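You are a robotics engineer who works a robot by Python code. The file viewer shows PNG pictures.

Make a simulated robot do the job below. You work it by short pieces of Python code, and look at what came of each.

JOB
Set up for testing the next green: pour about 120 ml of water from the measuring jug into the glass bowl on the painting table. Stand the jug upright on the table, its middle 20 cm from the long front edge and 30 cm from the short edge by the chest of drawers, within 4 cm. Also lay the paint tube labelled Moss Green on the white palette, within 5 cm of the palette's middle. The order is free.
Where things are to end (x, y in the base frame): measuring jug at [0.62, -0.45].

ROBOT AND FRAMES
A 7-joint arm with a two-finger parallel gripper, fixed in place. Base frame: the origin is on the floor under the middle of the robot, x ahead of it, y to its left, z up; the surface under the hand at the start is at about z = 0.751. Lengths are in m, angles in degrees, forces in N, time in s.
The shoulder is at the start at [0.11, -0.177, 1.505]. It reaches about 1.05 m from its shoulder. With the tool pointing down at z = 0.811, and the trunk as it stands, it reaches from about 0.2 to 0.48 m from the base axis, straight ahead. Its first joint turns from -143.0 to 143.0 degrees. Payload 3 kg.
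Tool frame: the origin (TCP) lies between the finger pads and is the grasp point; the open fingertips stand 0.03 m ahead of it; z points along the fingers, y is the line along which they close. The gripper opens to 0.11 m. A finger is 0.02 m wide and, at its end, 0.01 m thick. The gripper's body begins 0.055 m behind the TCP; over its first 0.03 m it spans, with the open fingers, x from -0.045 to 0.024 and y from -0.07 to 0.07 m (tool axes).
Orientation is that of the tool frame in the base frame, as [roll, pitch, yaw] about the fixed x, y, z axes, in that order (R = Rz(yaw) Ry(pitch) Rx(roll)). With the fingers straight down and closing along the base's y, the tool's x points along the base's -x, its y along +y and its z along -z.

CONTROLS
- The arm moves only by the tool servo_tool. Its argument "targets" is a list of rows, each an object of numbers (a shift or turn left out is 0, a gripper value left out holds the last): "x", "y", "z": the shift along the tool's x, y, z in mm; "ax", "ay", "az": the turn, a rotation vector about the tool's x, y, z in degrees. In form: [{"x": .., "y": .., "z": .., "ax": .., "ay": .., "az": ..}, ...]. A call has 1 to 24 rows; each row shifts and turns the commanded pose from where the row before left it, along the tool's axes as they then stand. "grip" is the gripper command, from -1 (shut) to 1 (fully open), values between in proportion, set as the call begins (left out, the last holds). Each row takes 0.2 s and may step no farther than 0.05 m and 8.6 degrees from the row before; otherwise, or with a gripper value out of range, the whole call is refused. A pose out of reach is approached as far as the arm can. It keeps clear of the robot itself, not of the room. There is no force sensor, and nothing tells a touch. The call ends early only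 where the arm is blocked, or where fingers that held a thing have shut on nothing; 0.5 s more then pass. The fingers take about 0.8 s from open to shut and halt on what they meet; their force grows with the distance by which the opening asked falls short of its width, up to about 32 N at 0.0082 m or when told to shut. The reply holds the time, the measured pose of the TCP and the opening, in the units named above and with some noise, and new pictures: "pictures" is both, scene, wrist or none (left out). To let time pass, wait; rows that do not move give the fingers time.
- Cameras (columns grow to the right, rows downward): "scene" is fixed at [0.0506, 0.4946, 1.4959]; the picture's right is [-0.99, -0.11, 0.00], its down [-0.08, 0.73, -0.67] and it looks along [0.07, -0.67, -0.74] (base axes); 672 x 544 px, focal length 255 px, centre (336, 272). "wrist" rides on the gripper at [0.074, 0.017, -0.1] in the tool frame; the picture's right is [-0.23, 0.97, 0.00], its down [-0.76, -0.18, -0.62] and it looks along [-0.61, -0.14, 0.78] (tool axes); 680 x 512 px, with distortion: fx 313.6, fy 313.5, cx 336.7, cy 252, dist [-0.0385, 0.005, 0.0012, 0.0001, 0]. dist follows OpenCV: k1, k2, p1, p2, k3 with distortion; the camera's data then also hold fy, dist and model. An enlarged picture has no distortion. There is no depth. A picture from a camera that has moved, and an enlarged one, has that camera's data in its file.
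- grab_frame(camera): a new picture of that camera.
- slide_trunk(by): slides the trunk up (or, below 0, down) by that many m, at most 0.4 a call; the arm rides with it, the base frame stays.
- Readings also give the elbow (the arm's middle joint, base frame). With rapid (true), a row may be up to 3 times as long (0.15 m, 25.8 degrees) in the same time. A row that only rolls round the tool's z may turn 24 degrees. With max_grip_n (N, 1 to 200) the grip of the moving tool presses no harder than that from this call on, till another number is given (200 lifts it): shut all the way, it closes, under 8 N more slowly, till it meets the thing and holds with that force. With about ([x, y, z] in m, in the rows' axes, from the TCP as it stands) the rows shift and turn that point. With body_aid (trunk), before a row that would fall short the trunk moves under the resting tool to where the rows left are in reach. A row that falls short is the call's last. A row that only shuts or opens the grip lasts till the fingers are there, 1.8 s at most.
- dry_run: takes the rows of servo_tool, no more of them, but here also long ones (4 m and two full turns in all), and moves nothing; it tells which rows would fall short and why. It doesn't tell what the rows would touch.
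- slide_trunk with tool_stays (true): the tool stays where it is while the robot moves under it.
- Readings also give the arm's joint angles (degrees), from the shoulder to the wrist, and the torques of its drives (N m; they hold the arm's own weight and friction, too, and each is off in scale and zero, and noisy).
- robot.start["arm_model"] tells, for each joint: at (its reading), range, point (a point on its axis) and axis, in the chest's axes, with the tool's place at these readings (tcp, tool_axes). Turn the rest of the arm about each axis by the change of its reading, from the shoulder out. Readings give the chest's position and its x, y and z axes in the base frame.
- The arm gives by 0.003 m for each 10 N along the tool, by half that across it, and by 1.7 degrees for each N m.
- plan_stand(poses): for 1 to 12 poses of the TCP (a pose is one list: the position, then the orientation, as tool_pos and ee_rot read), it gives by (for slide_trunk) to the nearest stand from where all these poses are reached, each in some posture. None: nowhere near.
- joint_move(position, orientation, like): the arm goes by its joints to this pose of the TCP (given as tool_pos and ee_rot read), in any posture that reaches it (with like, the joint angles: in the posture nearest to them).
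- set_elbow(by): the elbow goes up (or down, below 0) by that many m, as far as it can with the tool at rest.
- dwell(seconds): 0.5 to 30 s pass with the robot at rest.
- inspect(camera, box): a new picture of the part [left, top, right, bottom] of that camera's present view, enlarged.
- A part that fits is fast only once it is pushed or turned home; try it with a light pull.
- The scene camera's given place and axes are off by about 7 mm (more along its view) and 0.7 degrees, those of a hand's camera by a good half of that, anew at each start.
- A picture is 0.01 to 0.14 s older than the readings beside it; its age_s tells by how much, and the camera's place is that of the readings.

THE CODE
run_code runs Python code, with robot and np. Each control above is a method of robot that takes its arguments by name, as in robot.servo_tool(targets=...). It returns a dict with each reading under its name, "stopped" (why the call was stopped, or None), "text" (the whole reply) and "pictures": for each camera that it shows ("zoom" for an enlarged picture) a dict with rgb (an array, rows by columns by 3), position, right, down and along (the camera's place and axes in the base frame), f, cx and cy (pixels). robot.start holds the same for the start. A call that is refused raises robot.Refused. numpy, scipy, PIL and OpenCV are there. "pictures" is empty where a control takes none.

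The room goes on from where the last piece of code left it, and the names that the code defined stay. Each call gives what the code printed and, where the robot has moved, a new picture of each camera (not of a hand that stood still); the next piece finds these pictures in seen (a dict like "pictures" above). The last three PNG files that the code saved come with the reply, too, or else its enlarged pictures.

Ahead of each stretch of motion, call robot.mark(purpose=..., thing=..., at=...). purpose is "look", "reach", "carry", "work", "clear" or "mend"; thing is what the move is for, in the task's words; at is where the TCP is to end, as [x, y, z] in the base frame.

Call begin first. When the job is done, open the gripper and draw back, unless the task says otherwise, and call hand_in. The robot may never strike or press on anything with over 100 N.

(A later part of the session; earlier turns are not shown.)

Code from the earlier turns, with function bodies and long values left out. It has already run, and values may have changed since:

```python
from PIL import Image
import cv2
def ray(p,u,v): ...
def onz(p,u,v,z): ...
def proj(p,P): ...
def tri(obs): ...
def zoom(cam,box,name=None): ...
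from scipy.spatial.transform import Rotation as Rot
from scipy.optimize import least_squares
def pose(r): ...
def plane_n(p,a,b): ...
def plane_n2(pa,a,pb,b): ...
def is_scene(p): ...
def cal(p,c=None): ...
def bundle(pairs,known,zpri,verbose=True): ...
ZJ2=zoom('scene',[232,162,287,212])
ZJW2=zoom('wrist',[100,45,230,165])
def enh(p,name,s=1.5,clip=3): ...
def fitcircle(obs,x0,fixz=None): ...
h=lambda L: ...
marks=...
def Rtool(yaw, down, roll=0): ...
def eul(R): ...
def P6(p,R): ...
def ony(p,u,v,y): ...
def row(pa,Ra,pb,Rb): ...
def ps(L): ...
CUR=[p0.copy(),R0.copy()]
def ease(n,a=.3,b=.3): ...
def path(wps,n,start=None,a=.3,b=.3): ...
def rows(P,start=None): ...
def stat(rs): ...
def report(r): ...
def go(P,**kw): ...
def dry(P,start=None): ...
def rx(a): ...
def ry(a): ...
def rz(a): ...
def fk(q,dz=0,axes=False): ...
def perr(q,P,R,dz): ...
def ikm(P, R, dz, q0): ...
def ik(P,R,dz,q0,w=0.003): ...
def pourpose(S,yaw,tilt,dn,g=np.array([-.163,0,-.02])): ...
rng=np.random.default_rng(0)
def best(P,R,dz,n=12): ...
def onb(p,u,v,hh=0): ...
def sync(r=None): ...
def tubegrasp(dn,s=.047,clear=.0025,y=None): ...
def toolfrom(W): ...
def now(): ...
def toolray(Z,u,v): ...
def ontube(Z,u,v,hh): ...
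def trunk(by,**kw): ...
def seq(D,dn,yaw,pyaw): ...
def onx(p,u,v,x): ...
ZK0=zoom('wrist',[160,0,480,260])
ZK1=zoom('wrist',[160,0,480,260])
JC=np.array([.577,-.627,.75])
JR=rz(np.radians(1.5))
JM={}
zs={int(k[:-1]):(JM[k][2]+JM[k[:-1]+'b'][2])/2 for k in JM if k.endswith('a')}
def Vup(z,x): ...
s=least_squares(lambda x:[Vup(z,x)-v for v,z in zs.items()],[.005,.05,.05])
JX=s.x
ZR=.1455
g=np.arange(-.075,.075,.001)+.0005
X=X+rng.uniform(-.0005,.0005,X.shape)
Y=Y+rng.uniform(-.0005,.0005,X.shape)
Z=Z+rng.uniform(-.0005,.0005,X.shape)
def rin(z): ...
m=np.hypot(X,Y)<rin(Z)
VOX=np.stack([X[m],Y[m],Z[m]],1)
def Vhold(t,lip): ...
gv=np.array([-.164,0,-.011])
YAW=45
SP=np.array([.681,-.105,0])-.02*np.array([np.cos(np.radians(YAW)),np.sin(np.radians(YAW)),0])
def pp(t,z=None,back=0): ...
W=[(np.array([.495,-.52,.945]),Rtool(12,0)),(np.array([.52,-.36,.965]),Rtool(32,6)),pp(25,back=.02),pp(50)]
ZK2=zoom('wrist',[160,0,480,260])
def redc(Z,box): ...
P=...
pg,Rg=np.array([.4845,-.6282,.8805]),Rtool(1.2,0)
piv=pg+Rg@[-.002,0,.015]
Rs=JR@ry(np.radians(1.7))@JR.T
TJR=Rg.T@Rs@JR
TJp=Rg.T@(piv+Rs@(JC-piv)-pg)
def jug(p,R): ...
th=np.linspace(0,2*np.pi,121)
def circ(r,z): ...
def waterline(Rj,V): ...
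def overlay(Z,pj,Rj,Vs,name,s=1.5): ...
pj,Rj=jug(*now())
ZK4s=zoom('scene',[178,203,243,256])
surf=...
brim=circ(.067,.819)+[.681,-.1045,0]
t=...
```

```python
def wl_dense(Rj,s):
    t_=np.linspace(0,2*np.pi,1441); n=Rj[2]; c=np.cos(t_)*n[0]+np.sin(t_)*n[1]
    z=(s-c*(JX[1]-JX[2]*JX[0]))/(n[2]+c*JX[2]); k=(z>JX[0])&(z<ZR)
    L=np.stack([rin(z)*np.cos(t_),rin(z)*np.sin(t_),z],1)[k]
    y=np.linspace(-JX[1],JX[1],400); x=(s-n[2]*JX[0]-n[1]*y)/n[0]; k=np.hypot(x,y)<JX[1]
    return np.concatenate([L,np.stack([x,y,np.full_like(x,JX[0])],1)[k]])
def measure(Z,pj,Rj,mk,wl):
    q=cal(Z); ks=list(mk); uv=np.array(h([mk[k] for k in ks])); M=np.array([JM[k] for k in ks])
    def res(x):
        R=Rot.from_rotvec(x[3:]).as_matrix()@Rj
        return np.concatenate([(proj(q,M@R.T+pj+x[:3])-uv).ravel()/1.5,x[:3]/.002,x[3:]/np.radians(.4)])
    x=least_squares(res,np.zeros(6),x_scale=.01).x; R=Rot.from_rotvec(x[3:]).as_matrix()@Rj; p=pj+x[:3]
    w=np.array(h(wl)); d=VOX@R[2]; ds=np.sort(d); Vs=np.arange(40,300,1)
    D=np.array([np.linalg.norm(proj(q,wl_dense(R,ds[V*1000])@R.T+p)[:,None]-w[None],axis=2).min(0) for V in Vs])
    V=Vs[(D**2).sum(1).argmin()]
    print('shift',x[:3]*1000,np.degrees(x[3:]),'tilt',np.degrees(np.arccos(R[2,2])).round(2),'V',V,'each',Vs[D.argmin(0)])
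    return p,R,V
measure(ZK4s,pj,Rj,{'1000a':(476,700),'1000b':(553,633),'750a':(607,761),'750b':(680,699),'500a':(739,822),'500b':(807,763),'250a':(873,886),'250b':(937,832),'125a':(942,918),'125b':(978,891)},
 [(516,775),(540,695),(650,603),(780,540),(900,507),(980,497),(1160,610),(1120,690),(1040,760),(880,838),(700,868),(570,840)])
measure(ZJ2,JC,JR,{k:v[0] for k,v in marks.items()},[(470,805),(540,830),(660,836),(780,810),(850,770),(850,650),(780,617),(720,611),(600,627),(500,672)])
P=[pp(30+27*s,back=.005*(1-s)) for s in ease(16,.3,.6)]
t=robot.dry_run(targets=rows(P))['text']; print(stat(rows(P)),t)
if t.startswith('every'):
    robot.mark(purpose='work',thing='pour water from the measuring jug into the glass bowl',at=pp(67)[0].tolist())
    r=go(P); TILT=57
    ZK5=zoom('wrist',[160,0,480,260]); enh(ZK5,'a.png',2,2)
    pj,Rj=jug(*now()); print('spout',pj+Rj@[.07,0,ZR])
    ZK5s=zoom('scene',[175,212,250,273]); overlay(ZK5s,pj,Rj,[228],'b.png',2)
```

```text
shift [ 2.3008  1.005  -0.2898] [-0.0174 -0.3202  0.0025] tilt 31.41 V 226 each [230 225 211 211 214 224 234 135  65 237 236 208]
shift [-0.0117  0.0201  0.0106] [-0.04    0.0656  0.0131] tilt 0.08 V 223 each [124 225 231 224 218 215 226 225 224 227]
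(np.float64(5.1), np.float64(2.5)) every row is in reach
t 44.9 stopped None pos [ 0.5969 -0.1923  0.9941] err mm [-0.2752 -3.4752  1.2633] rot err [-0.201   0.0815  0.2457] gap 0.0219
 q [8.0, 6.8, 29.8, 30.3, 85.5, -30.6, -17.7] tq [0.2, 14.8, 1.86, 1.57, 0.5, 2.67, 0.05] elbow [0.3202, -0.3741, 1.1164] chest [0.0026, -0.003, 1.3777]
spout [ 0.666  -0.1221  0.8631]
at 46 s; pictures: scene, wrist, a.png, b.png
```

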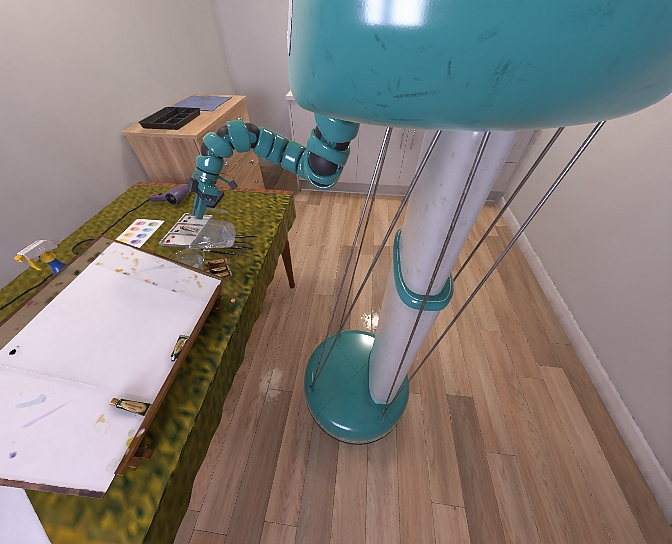

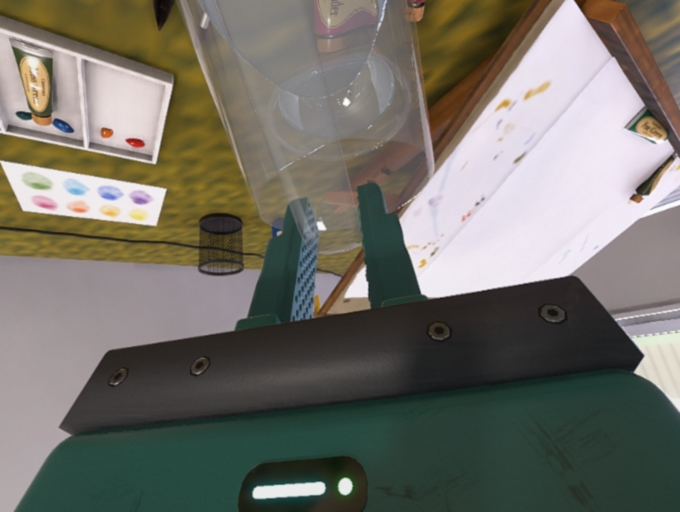

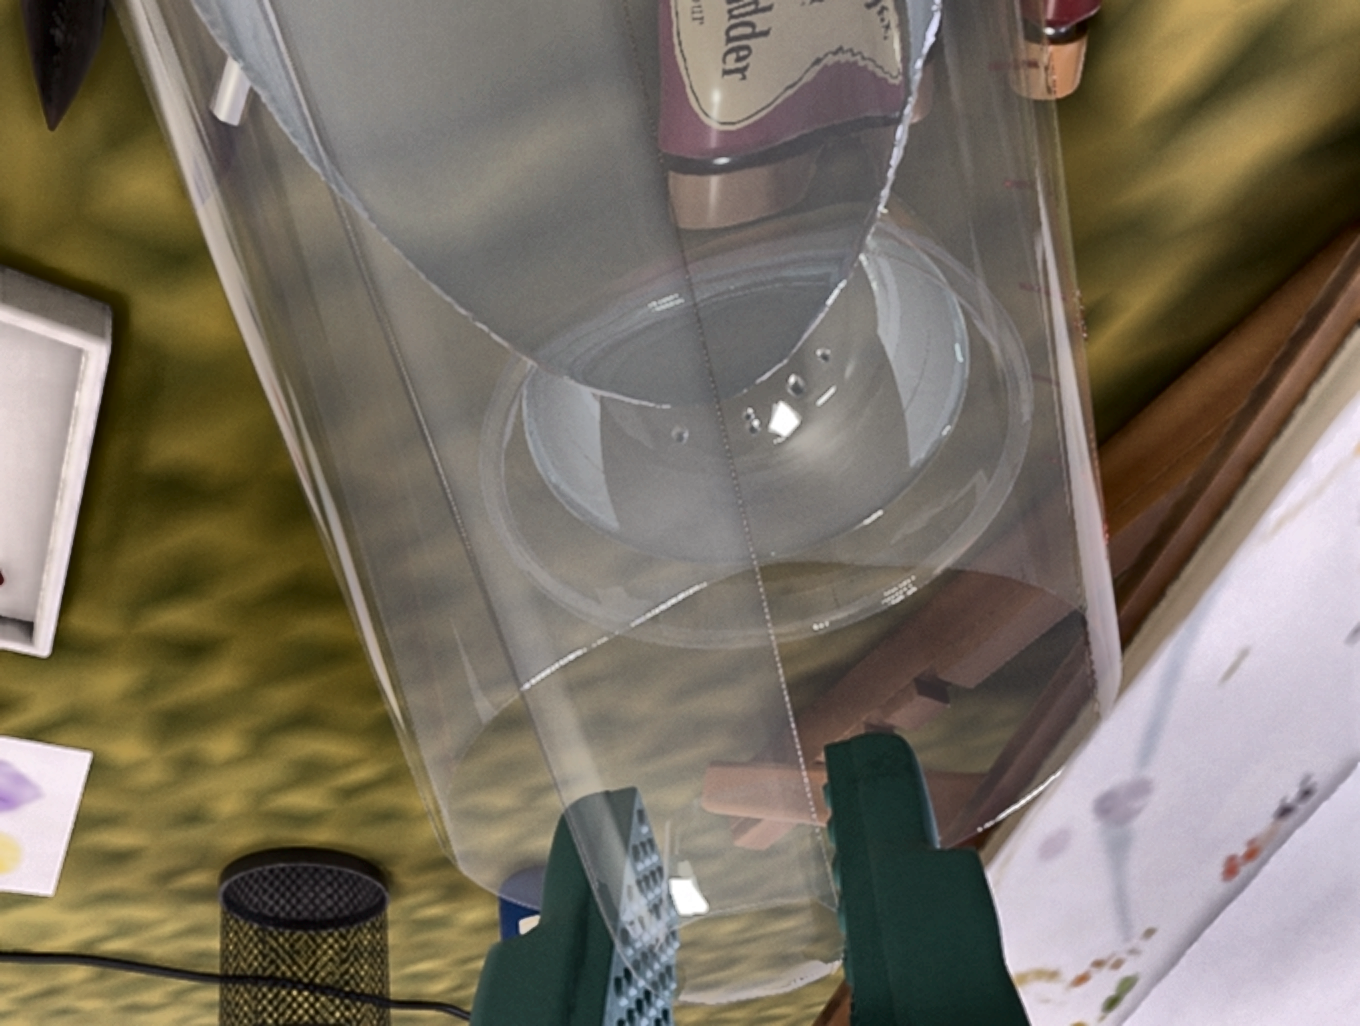

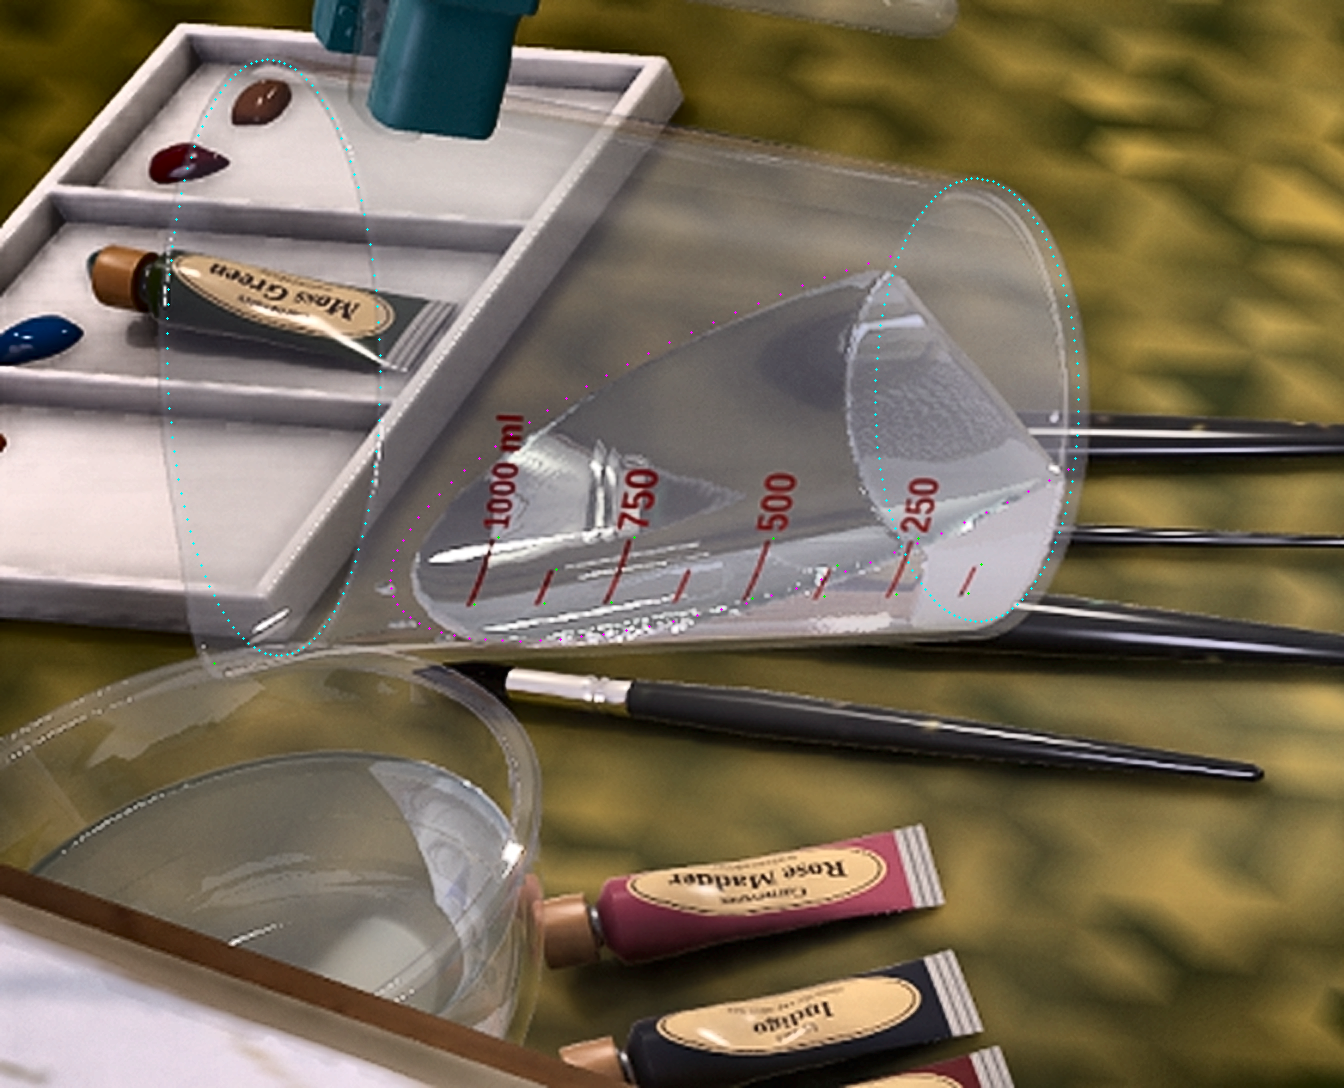

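```python
measure(ZK5s,pj,Rj,{'1000a':(469,607),'1000b':(492,538),'750a':(608,605),'750b':(631,538),'500a':(748,603),'500b':(769,540),'250a':(889,598),'250b':(912,541),'125a':(960,598),'125b':(975,566)},
 [(412,575),(440,518),(560,417),(680,345),(800,293),(870,273),(940,325),(1010,408),(1020,494),(800,580),(600,637)])
P=[pp(57+8*s) for s in ease(15,.3,.4)]+[pp(65)]*6
t=robot.dry_run(targets=rows(P))['text']; print(stat(rows(P)),t)
if t.startswith('every'):
    r=go(P); TILT=65
    ZK6=zoom('wrist',[160,0,480,260]); ZK6s=zoom('scene',[175,212,250,273]); pj,Rj=jug(*now())
    enh(ZK6,'a.png',2,2); print('spout',pj+Rj@[.07,0,ZR],np.degrees(np.arccos(Rj[2,2])))
    overlay(ZK6s,pj,Rj,[224,104],'b.png',2)
```

```text
shift [ 1.1202  0.6797 -0.5379] [ 0.1543 -0.1264  0.1153] tilt 58.6 V 209 each [205 205 205 214 214 203 205 209 231 255 218]
(np.float64(1.8), np.float64(0.7)) every row is in reach
t 50.0 stopped None pos [ 0.6118 -0.177   0.9922] err mm [ 1.0007 -1.7993 -1.1607] rot err [ 0.3472 -0.2183  0.2426] gap 0.0219
 q [0.1, 8.3, 29.7, 28.9, 81.1, -33.6, -15.0] tq [0.3, 18.38, 2.55, 2.18, 0.43, 1.66, 0.06] elbow [0.3589, -0.3465, 1.1315] chest [0.0029, -0.0028, 1.3777]
spout [ 0.6656 -0.12    0.8517] 66.37077963943678
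at 51 s; pictures: scene, wrist, a.png, b.png
```

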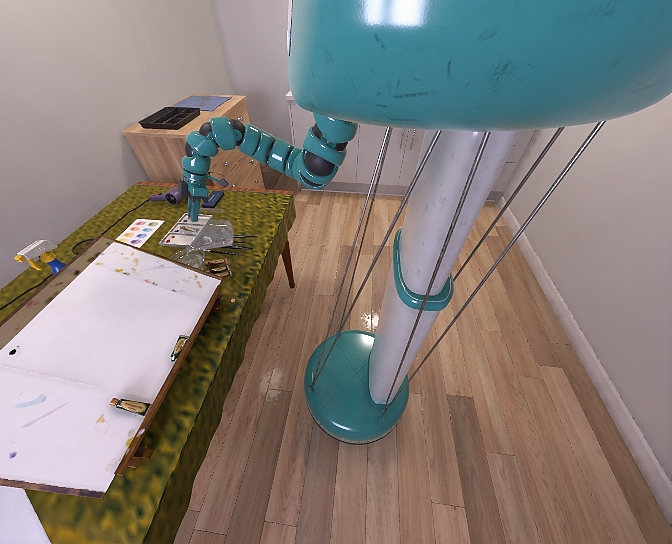

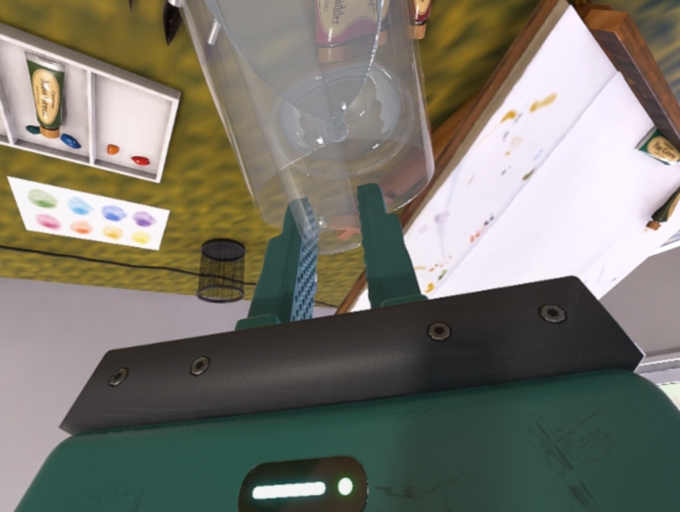

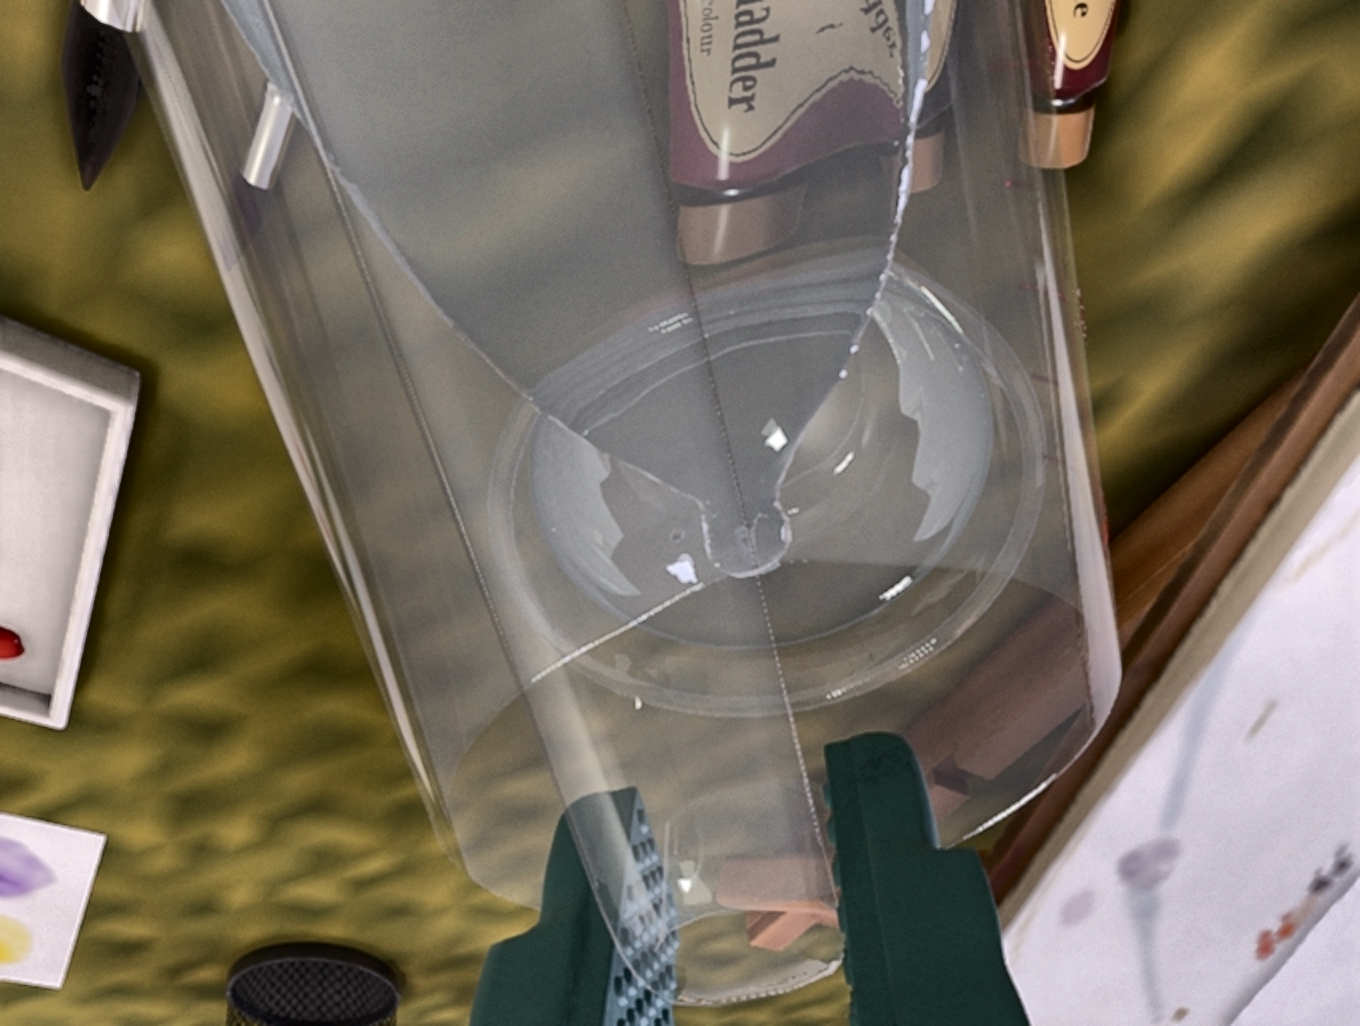

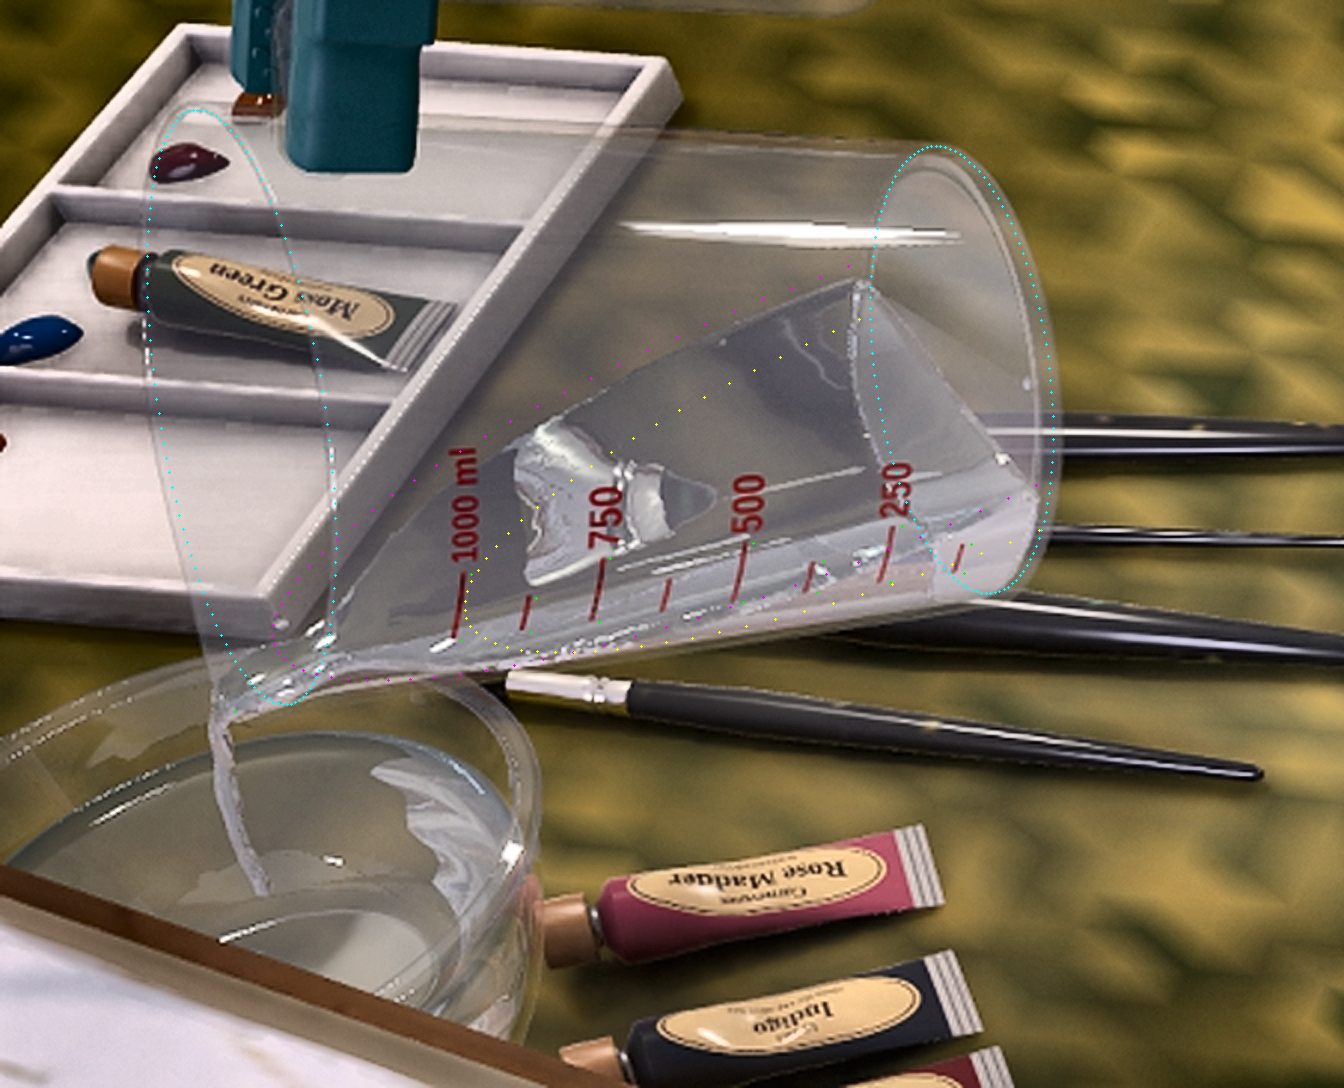

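```python
ZK7=zoom('wrist',[160,0,480,260]); ZK7s=zoom('scene',[175,212,250,273]); pj7,Rj7=jug(*now())
p6,R6,V6=measure(ZK6s,pj,Rj,{'1000a':(455,639),'1000b':(463,573),'750a':(593,620),'750b':(604,559),'500a':(735,602),'500b':(745,542),'250a':(880,582),'250b':(893,526),'125a':(954,573),'125b':(963,543)},
 [(370,560),(440,493),(580,402),(700,343),(800,300),(900,322),(960,402),(950,529),(770,596),(600,647)])
def bowlfit(Zs,sp,Zw,wp,wrim):
    # wrist view: rim gives the centre, then z and r of the water from both views
    c=fitcircle([(Zw,h(wrim))],[.68,-.104,.819,.068],.8192)[0]; off=c[:2]-[.6812,-.1043]
    def res(x):
        return [np.hypot(*(onz(cal(Zs),u,v,x[0])[:2]-[.6812,-.1043]))-x[1] for u,v in h(sp)]+[np.hypot(*(onz(cal(Zw),u,v,x[0])[:2]-c[:2]))-x[1] for u,v in h(wp)]
    s=least_squares(res,[.8,.056]); print('rim',c,'water z,r',s.x,np.abs(s.fun).max()); return s.x
sp5=[(60,855),(150,800),(250,764),(350,751),(430,763),(490,803)]; sp6=[(60,826),(150,775),(250,742),(340,733),(430,748),(490,790)]
bowlfit(ZK5s,sp5,ZK5,[(523,410),(545,480),(615,535),(730,560),(870,520),(945,435),(968,350),(935,275)],[(479,460),(510,565),(600,628),(720,648),(860,620),(980,535),(1033,400),(1000,290)])
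bowlfit(ZK6s,sp6,ZK6,[(531,480),(555,560),(640,628),(750,648),(890,603),(970,515),(993,430),(958,345)],[(485,520),(520,630),(620,698),(740,718),(870,690),(995,595),(1045,460),(1005,345)])
def bowlz(Zs,sp,k=.33):
    s=least_squares(lambda x:[np.hypot(*(onz(cal(Zs),u,v,x[0])[:2]-[.6812,-.1043]))-(.0562+k*(x[0]-.7988)) for u,v in h(sp)],[.8]); return s.x[0]
def bowlV(z0,z1,k=.33):
    r0,r1=.0562+k*(z0-.7988),.0562+k*(z1-.7988); return np.pi*(z1-z0)*(r0*r0+r0*r1+r1*r1)/3*1e6
z5=bowlz(ZK5s,sp5); z6=bowlz(ZK6s,sp6); print(z5,z6,bowlV(z5,z6))
enh(ZK7,'a.png',2,2); overlay(ZK7s,p6,R6,[160,104],'b.png',2)
```

```text
shift [ 1.804   0.0307 -0.0261] [ 0.0241 -0.134   0.0905] tilt 66.26 V 178 each [174 179 183 180 179 176 164 194 201 187]
rim [ 0.6815 -0.1028  0.819   0.0689] water z,r [0.798  0.0563] 0.0017797303928749758
rim [ 0.681  -0.102   0.8109  0.0687] water z,r [0.8025 0.0579] 0.0017975634675219537
0.7985078431780857 0.8030301857030523 45.919353179247686
at 54 s; pictures: a.png, b.png
```

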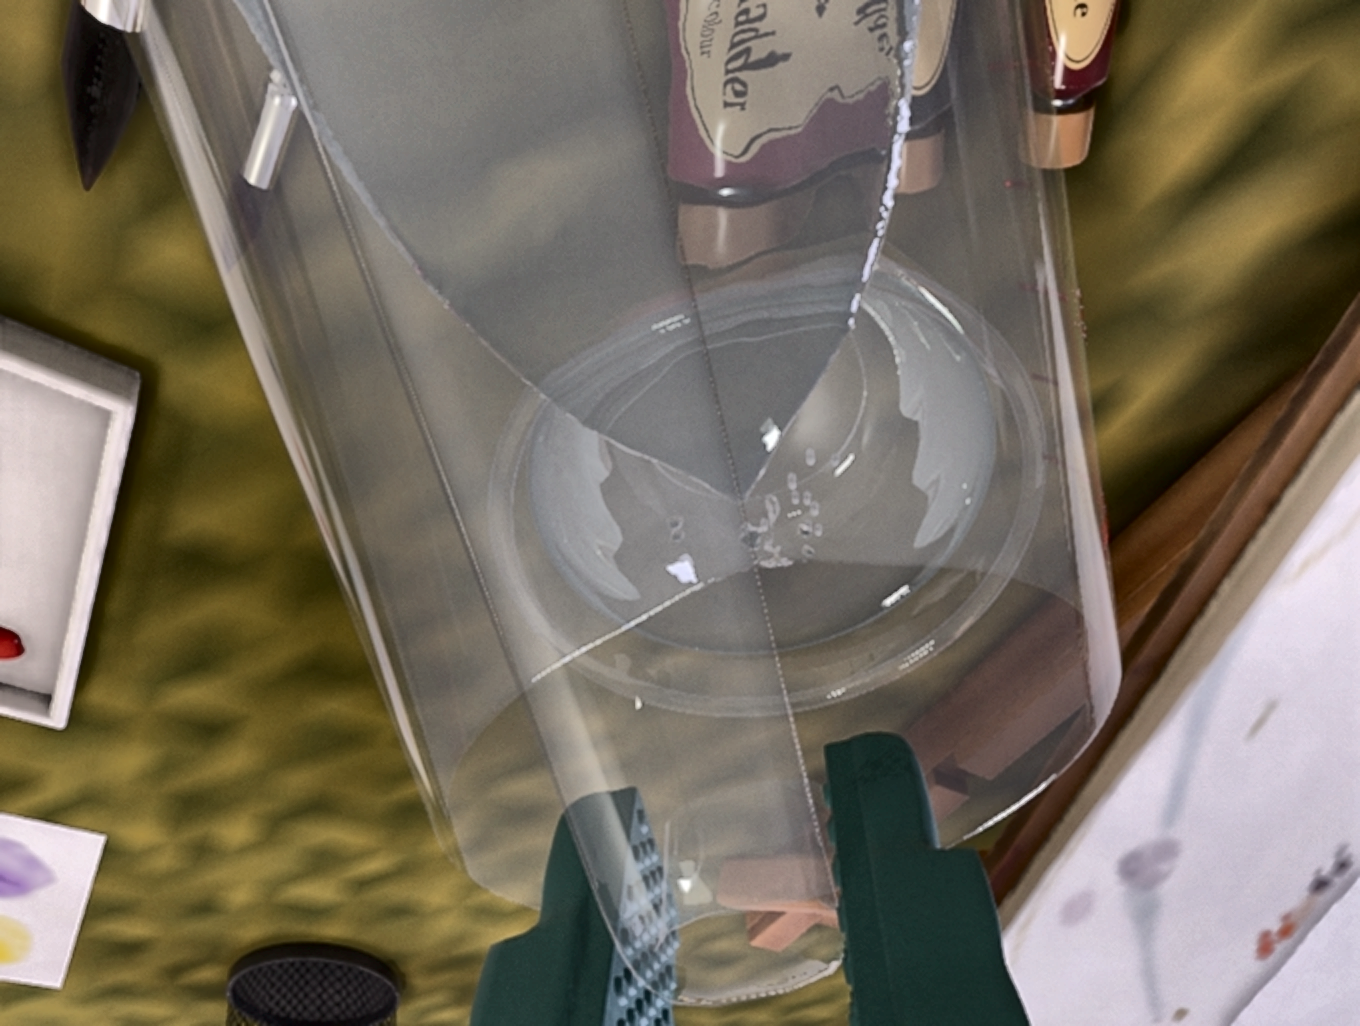

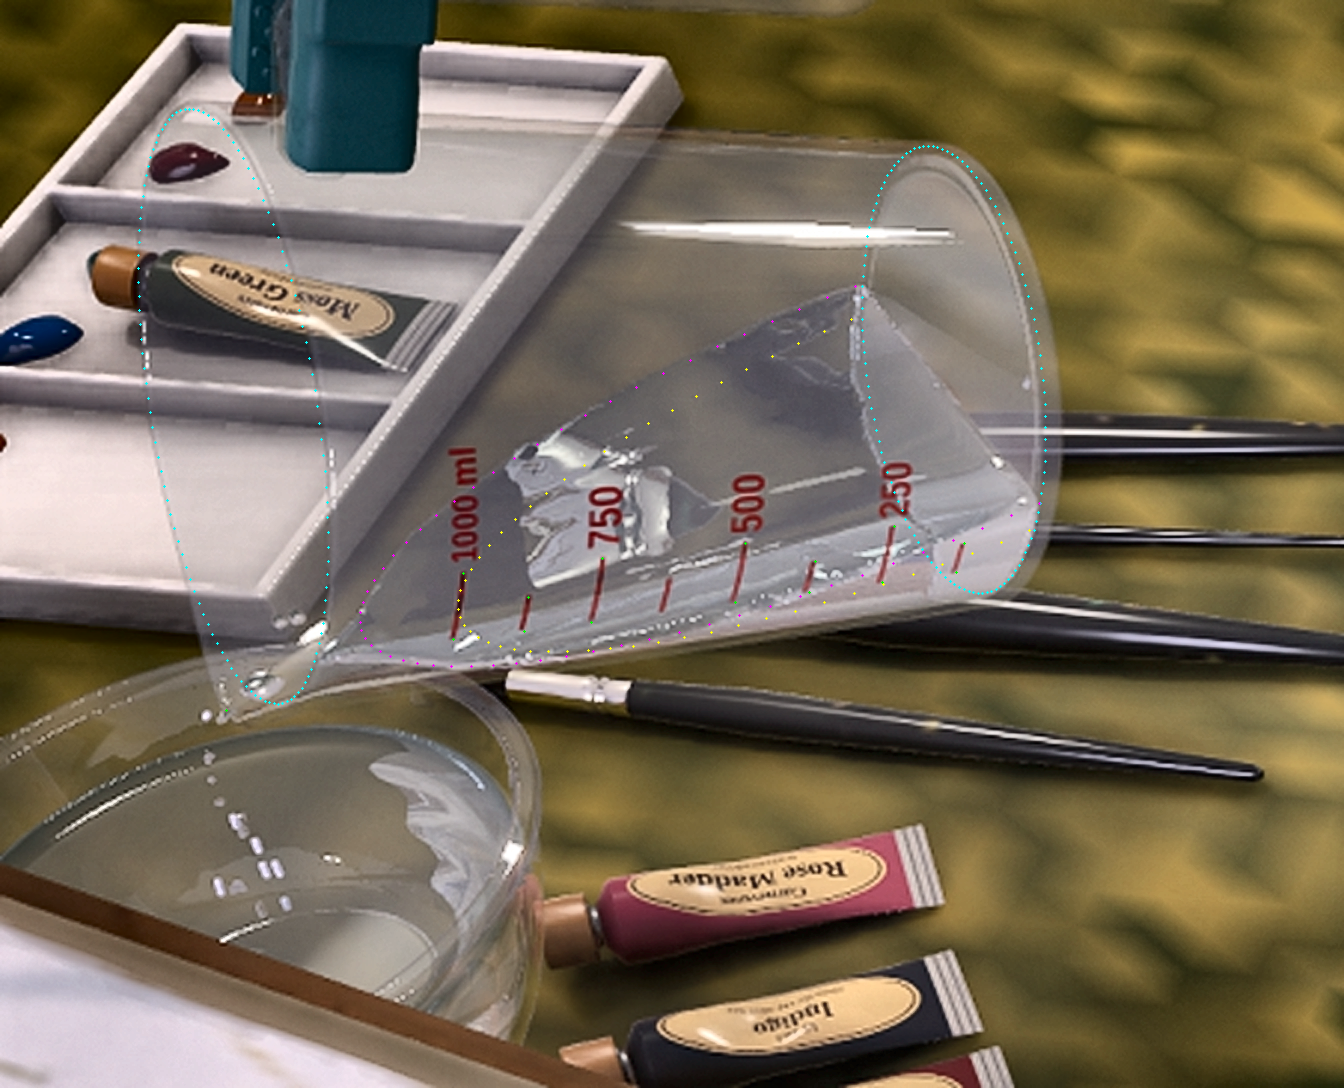

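```python
P=[pp(65+3.5*s) for s in ease(8,.4,.5)]+[pp(68.5)]*10
r=go(P); TILT=68.5
ZK8s=zoom('scene',[175,212,250,273]); ZK8=zoom('wrist',[160,0,480,260]); pj,Rj=jug(*toolfrom(ZK8))
print('spout',pj+Rj@[.07,0,ZR],np.degrees(np.arccos(Rj[2,2])))
enh(ZK8,'a.png',2,2); enh(ZK8s,'b.png',2,1.5)
```

```text
t 60.2 stopped None pos [ 0.6182 -0.1711  0.9939] err mm [ 1.0806 -2.2194 -0.9695] rot err [ 0.0762 -0.207   0.2632] gap 0.0219
 q [-3.7, 9.0, 29.7, 28.3, 78.9, -35.2, -14.0] tq [0.14, 17.2, 2.85, 2.14, 0.32, 1.3, 0.03] elbow [0.3783, -0.3352, 1.1394] chest [0.0029, -0.0027, 1.3777]
spout [ 0.6659 -0.1216  0.8485] 69.97833269556128
at 61 s; pictures: scene, wrist, a.png, b.png
```

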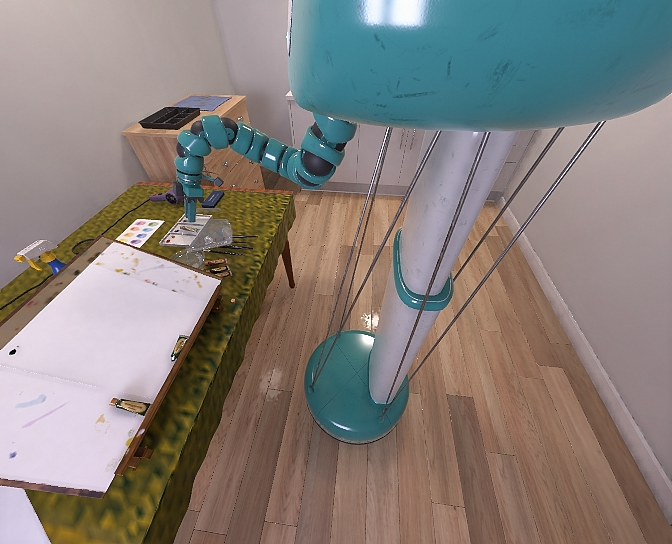

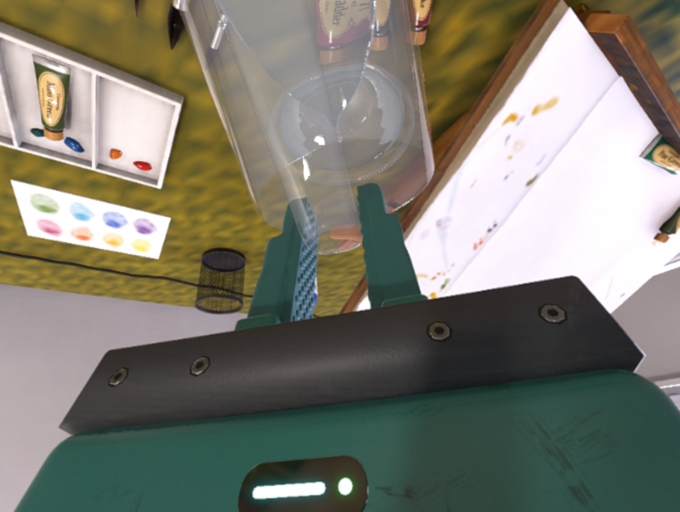

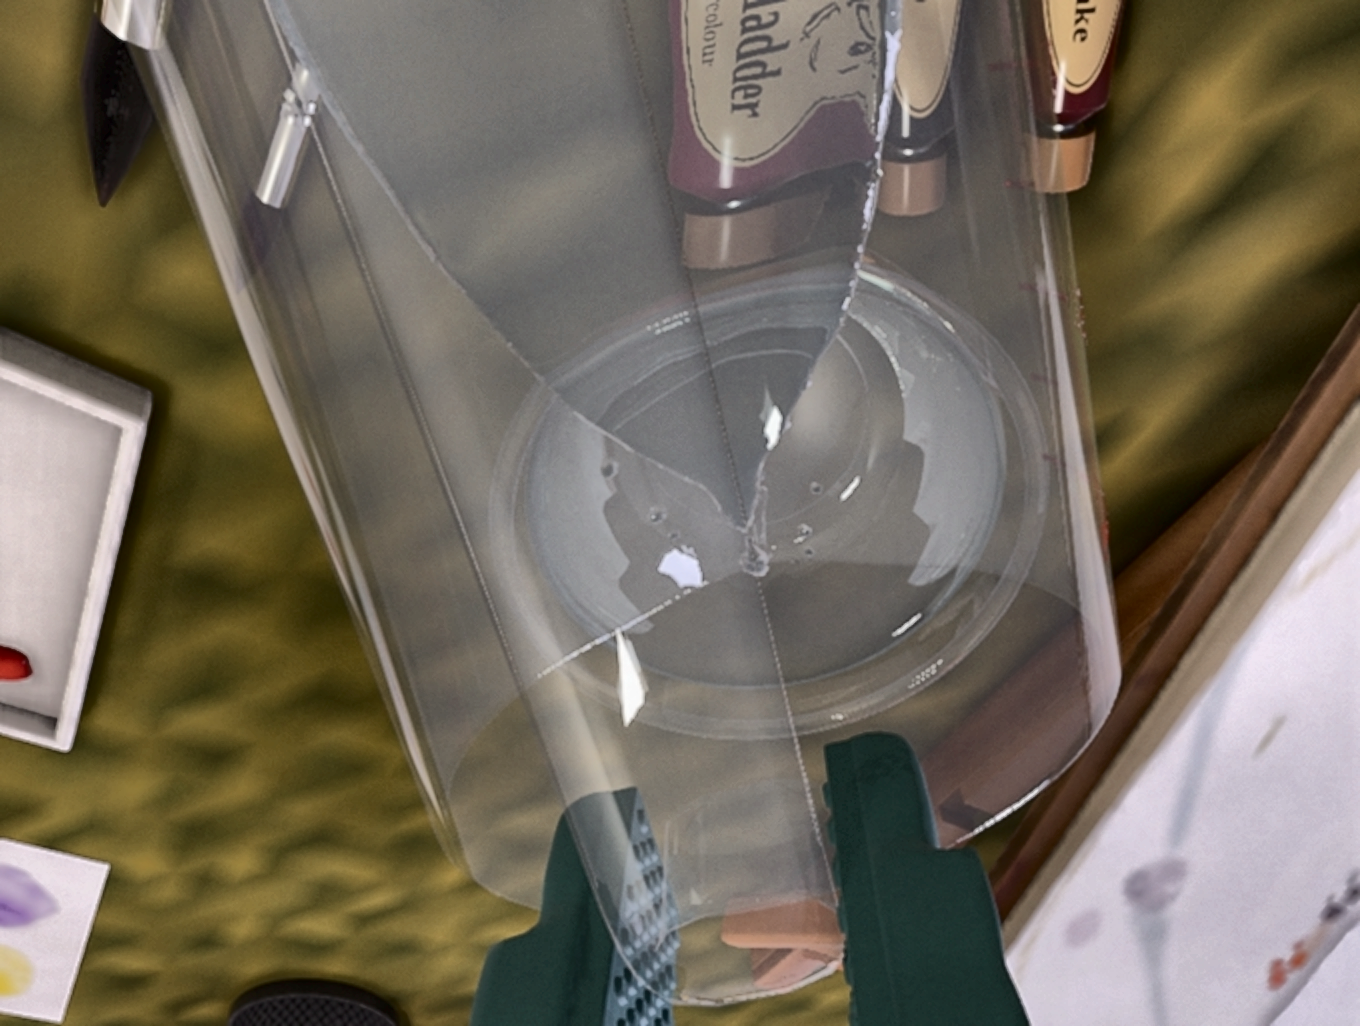

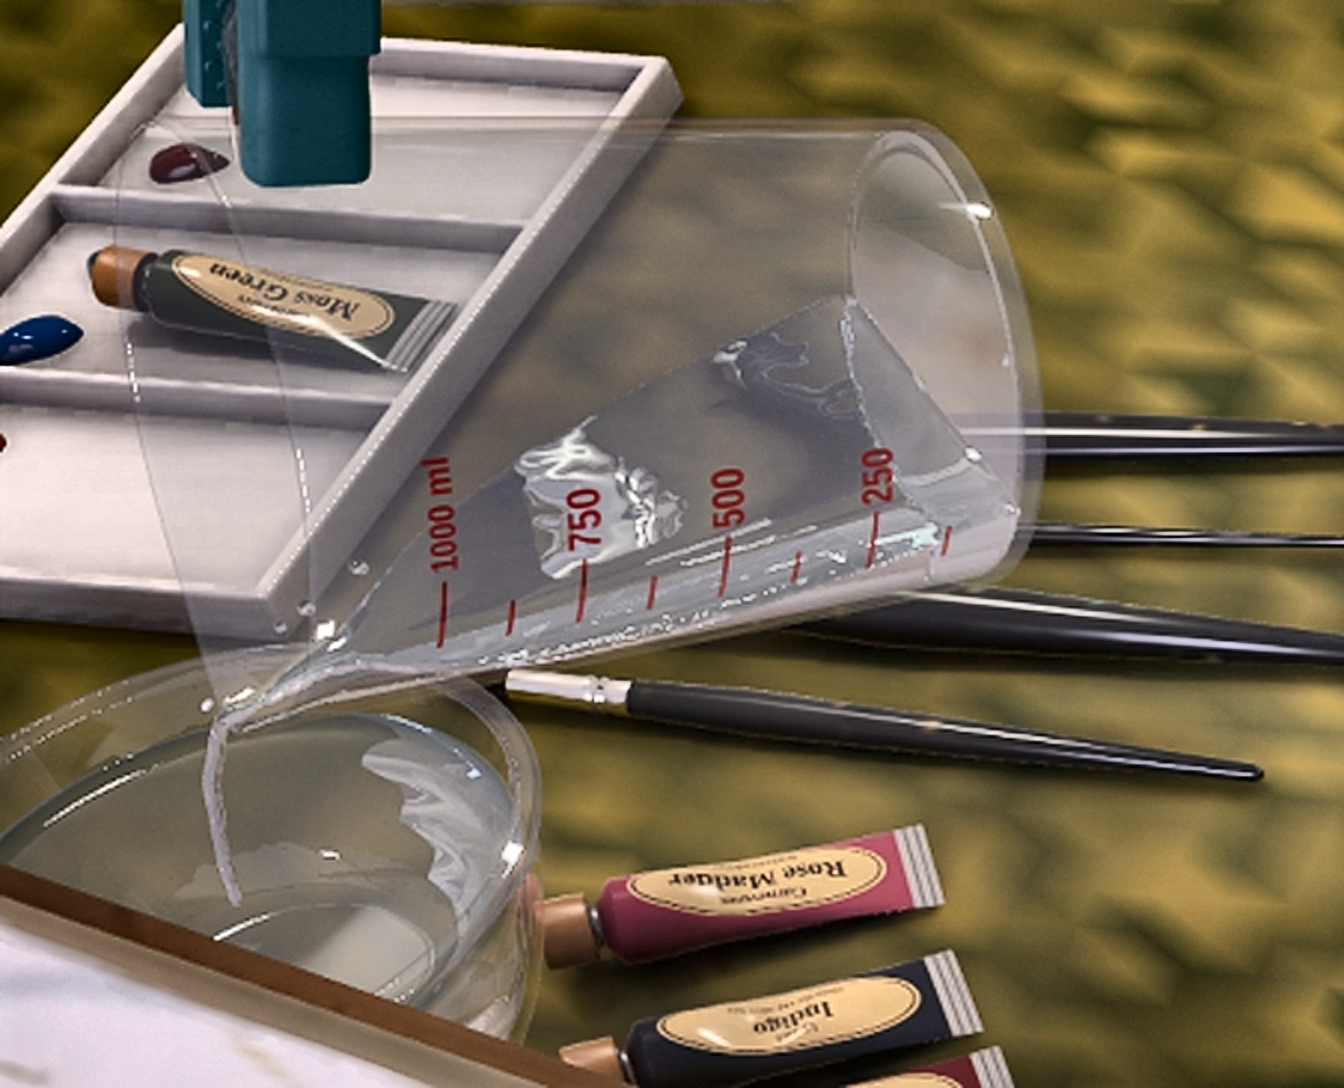

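```python
ZK9s=zoom('scene',[175,212,250,273]); ZK9=zoom('wrist',[160,0,480,260])
mk8={'1000a':(440,648),'1000b':(445,582),'750a':(580,622),'750b':(587,560),'500a':(722,596),'500b':(730,536),'250a':(869,568),'250b':(878,511),'125a':(944,555),'125b':(950,526)}
p8,R8,V8=measure(ZK8s,pj,Rj,mk8,[(385,566),(480,487),(600,411),(700,358),(800,310),(890,348),(940,413),(770,607),(600,648)])
sp8=[(60,801),(150,751),(260,718),(345,712),(430,730),(490,775)]
z8=bowlz(ZK8s,sp8); print(z8,bowlV(z5,z8))
bowlfit(ZK8s,sp8,ZK8,[(526,500),(555,592),(640,665),(760,689),(900,645),(980,550),(1006,455),(965,360)],[(488,525),(522,640),(625,718),(750,740),(880,710),(1000,610),(1049,470),(1005,345)])
enh(ZK9,'a.png',2,2); enh(ZK9s,'b.png',2,1.5)
```

```text
shift [ 2.3128  1.4587 -0.2342] [ 0.0901 -0.1498 -0.0053] tilt 69.81 V 127 each [124 126 131 133 134 117 111  86 110]
0.8076185726179519 95.00576895083974
rim [ 0.6797 -0.1052 -0.2527  0.0684] water z,r [0.8077 0.0592] 0.002124688961085794
at 64 s; pictures: a.png, b.png
```

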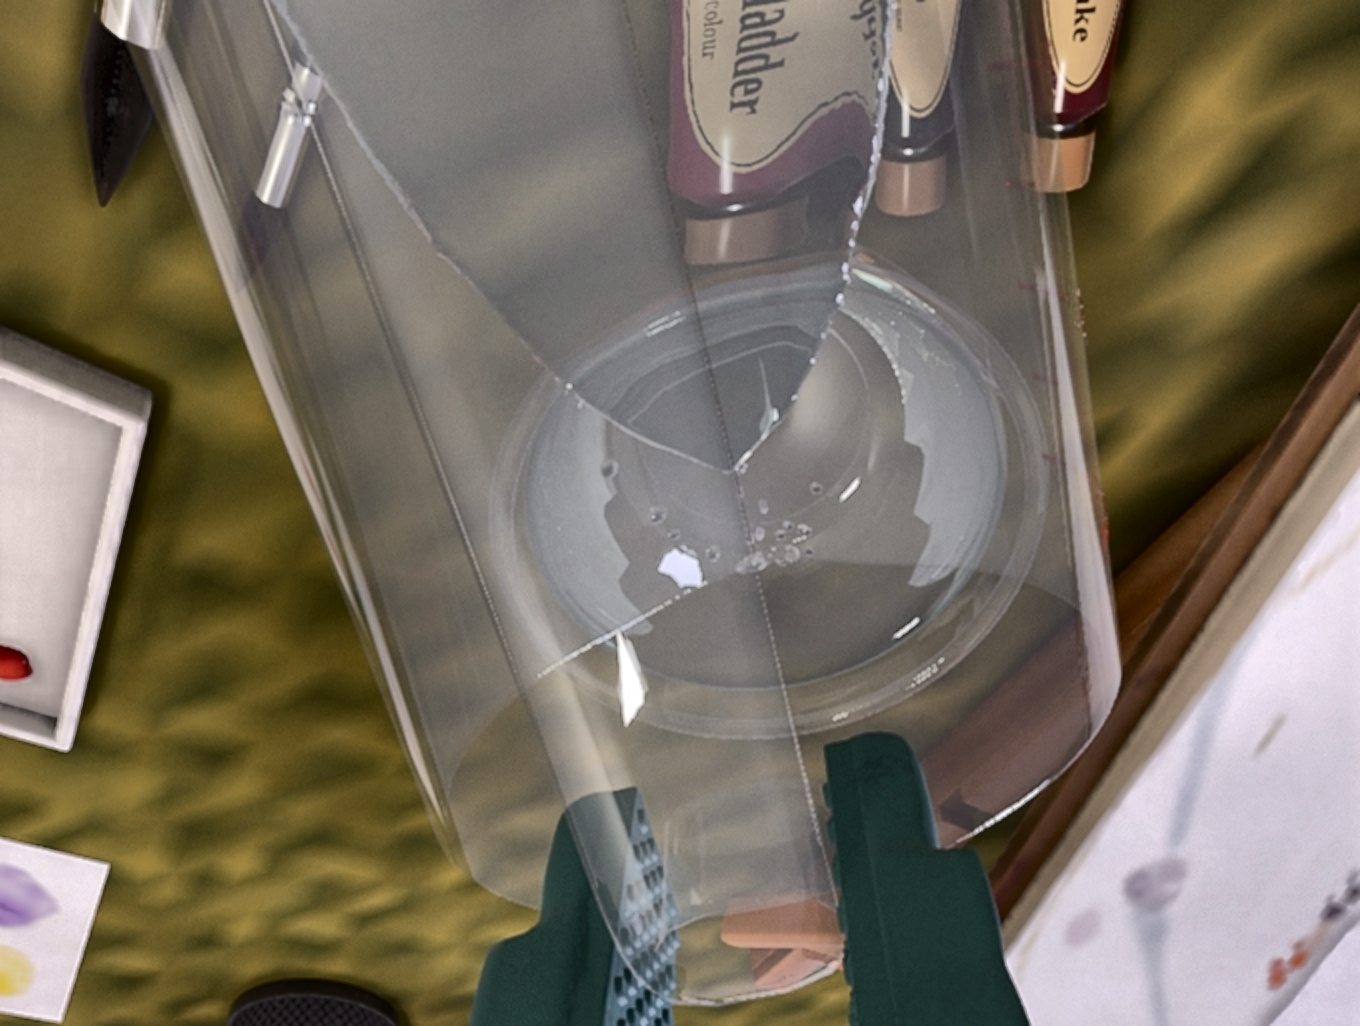

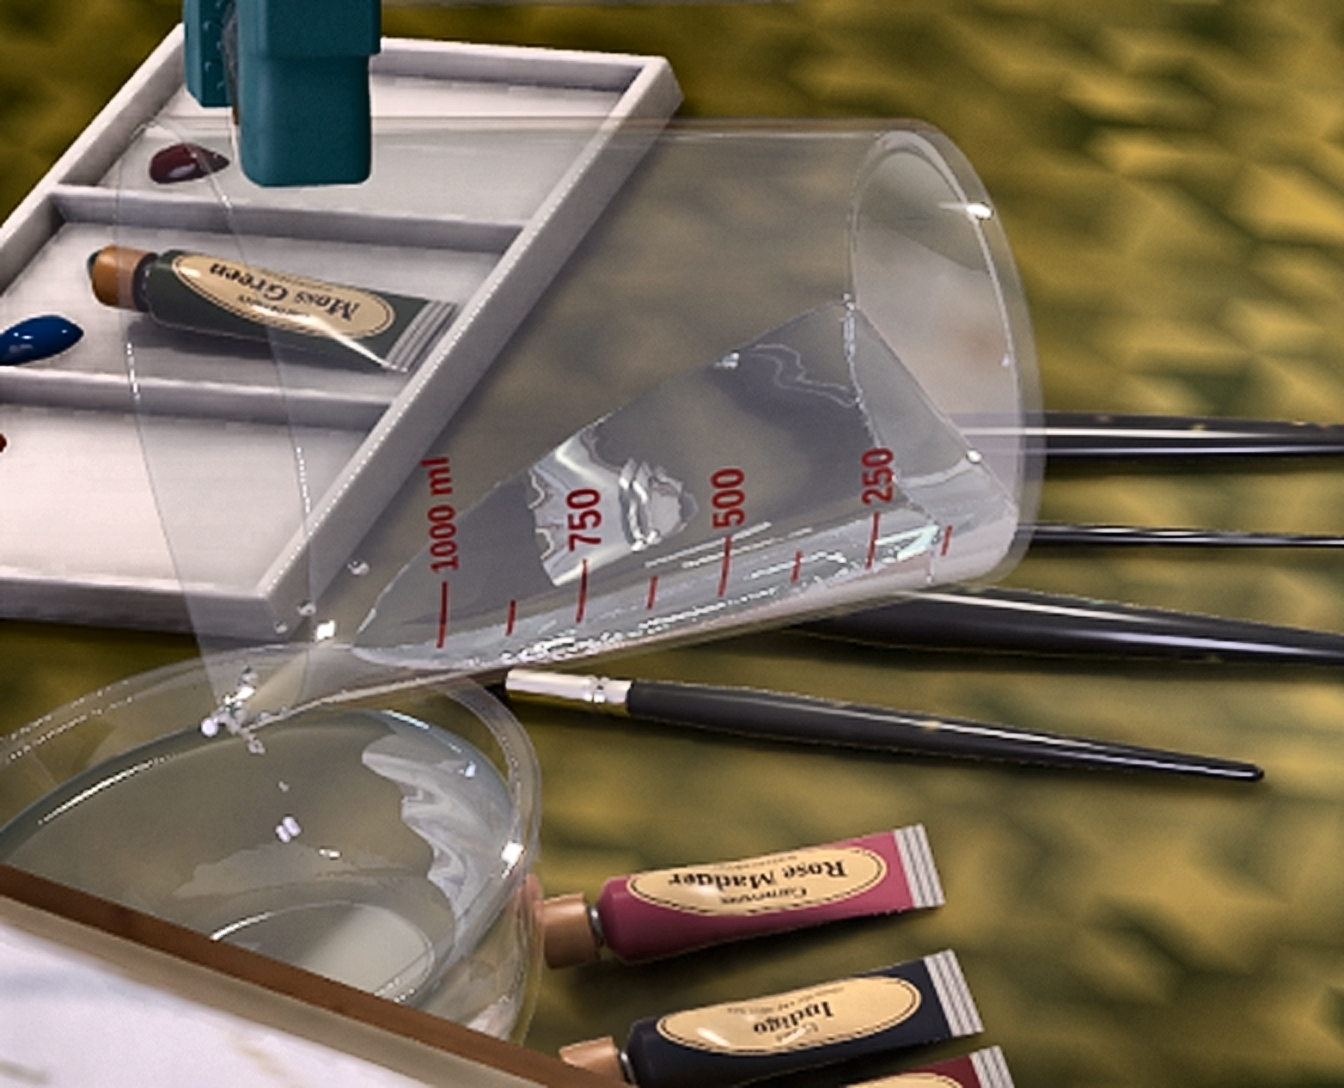

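```python
P=[pp(68.5+1.5*s) for s in ease(5,.4,.5)]+[pp(70)]*17
r=go(P); TILT=70
ZK10s=zoom('scene',[175,212,250,273]); ZK10=zoom('wrist',[160,0,480,260]); ZS10=zoom('scene',[165,240,212,278]); pj,Rj=jug(*toolfrom(ZK10))
print('spout',pj+Rj@[.07,0,ZR],np.degrees(np.arccos(Rj[2,2])))
enh(ZK10,'a.png',2,2); enh(ZK10s,'b.png',2,1.5)
```

```text
t 71.0 stopped None pos [ 0.6208 -0.1683  0.9939] err mm [ 0.9138 -2.1862 -1.4474] rot err [ 0.3498 -0.2156  0.3345] gap 0.0219
 q [-5.2, 9.3, 29.6, 27.9, 77.9, -35.8, -14.0] tq [0.07, 16.92, 3.16, 1.94, 0.37, 1.08, 0.05] elbow [0.385, -0.3274, 1.1394] chest [0.0029, -0.0027, 1.3777]
spout [ 0.6664 -0.1206  0.8469] 71.43151066074144
at 72 s; pictures: scene, wrist, a.png, b.png
```

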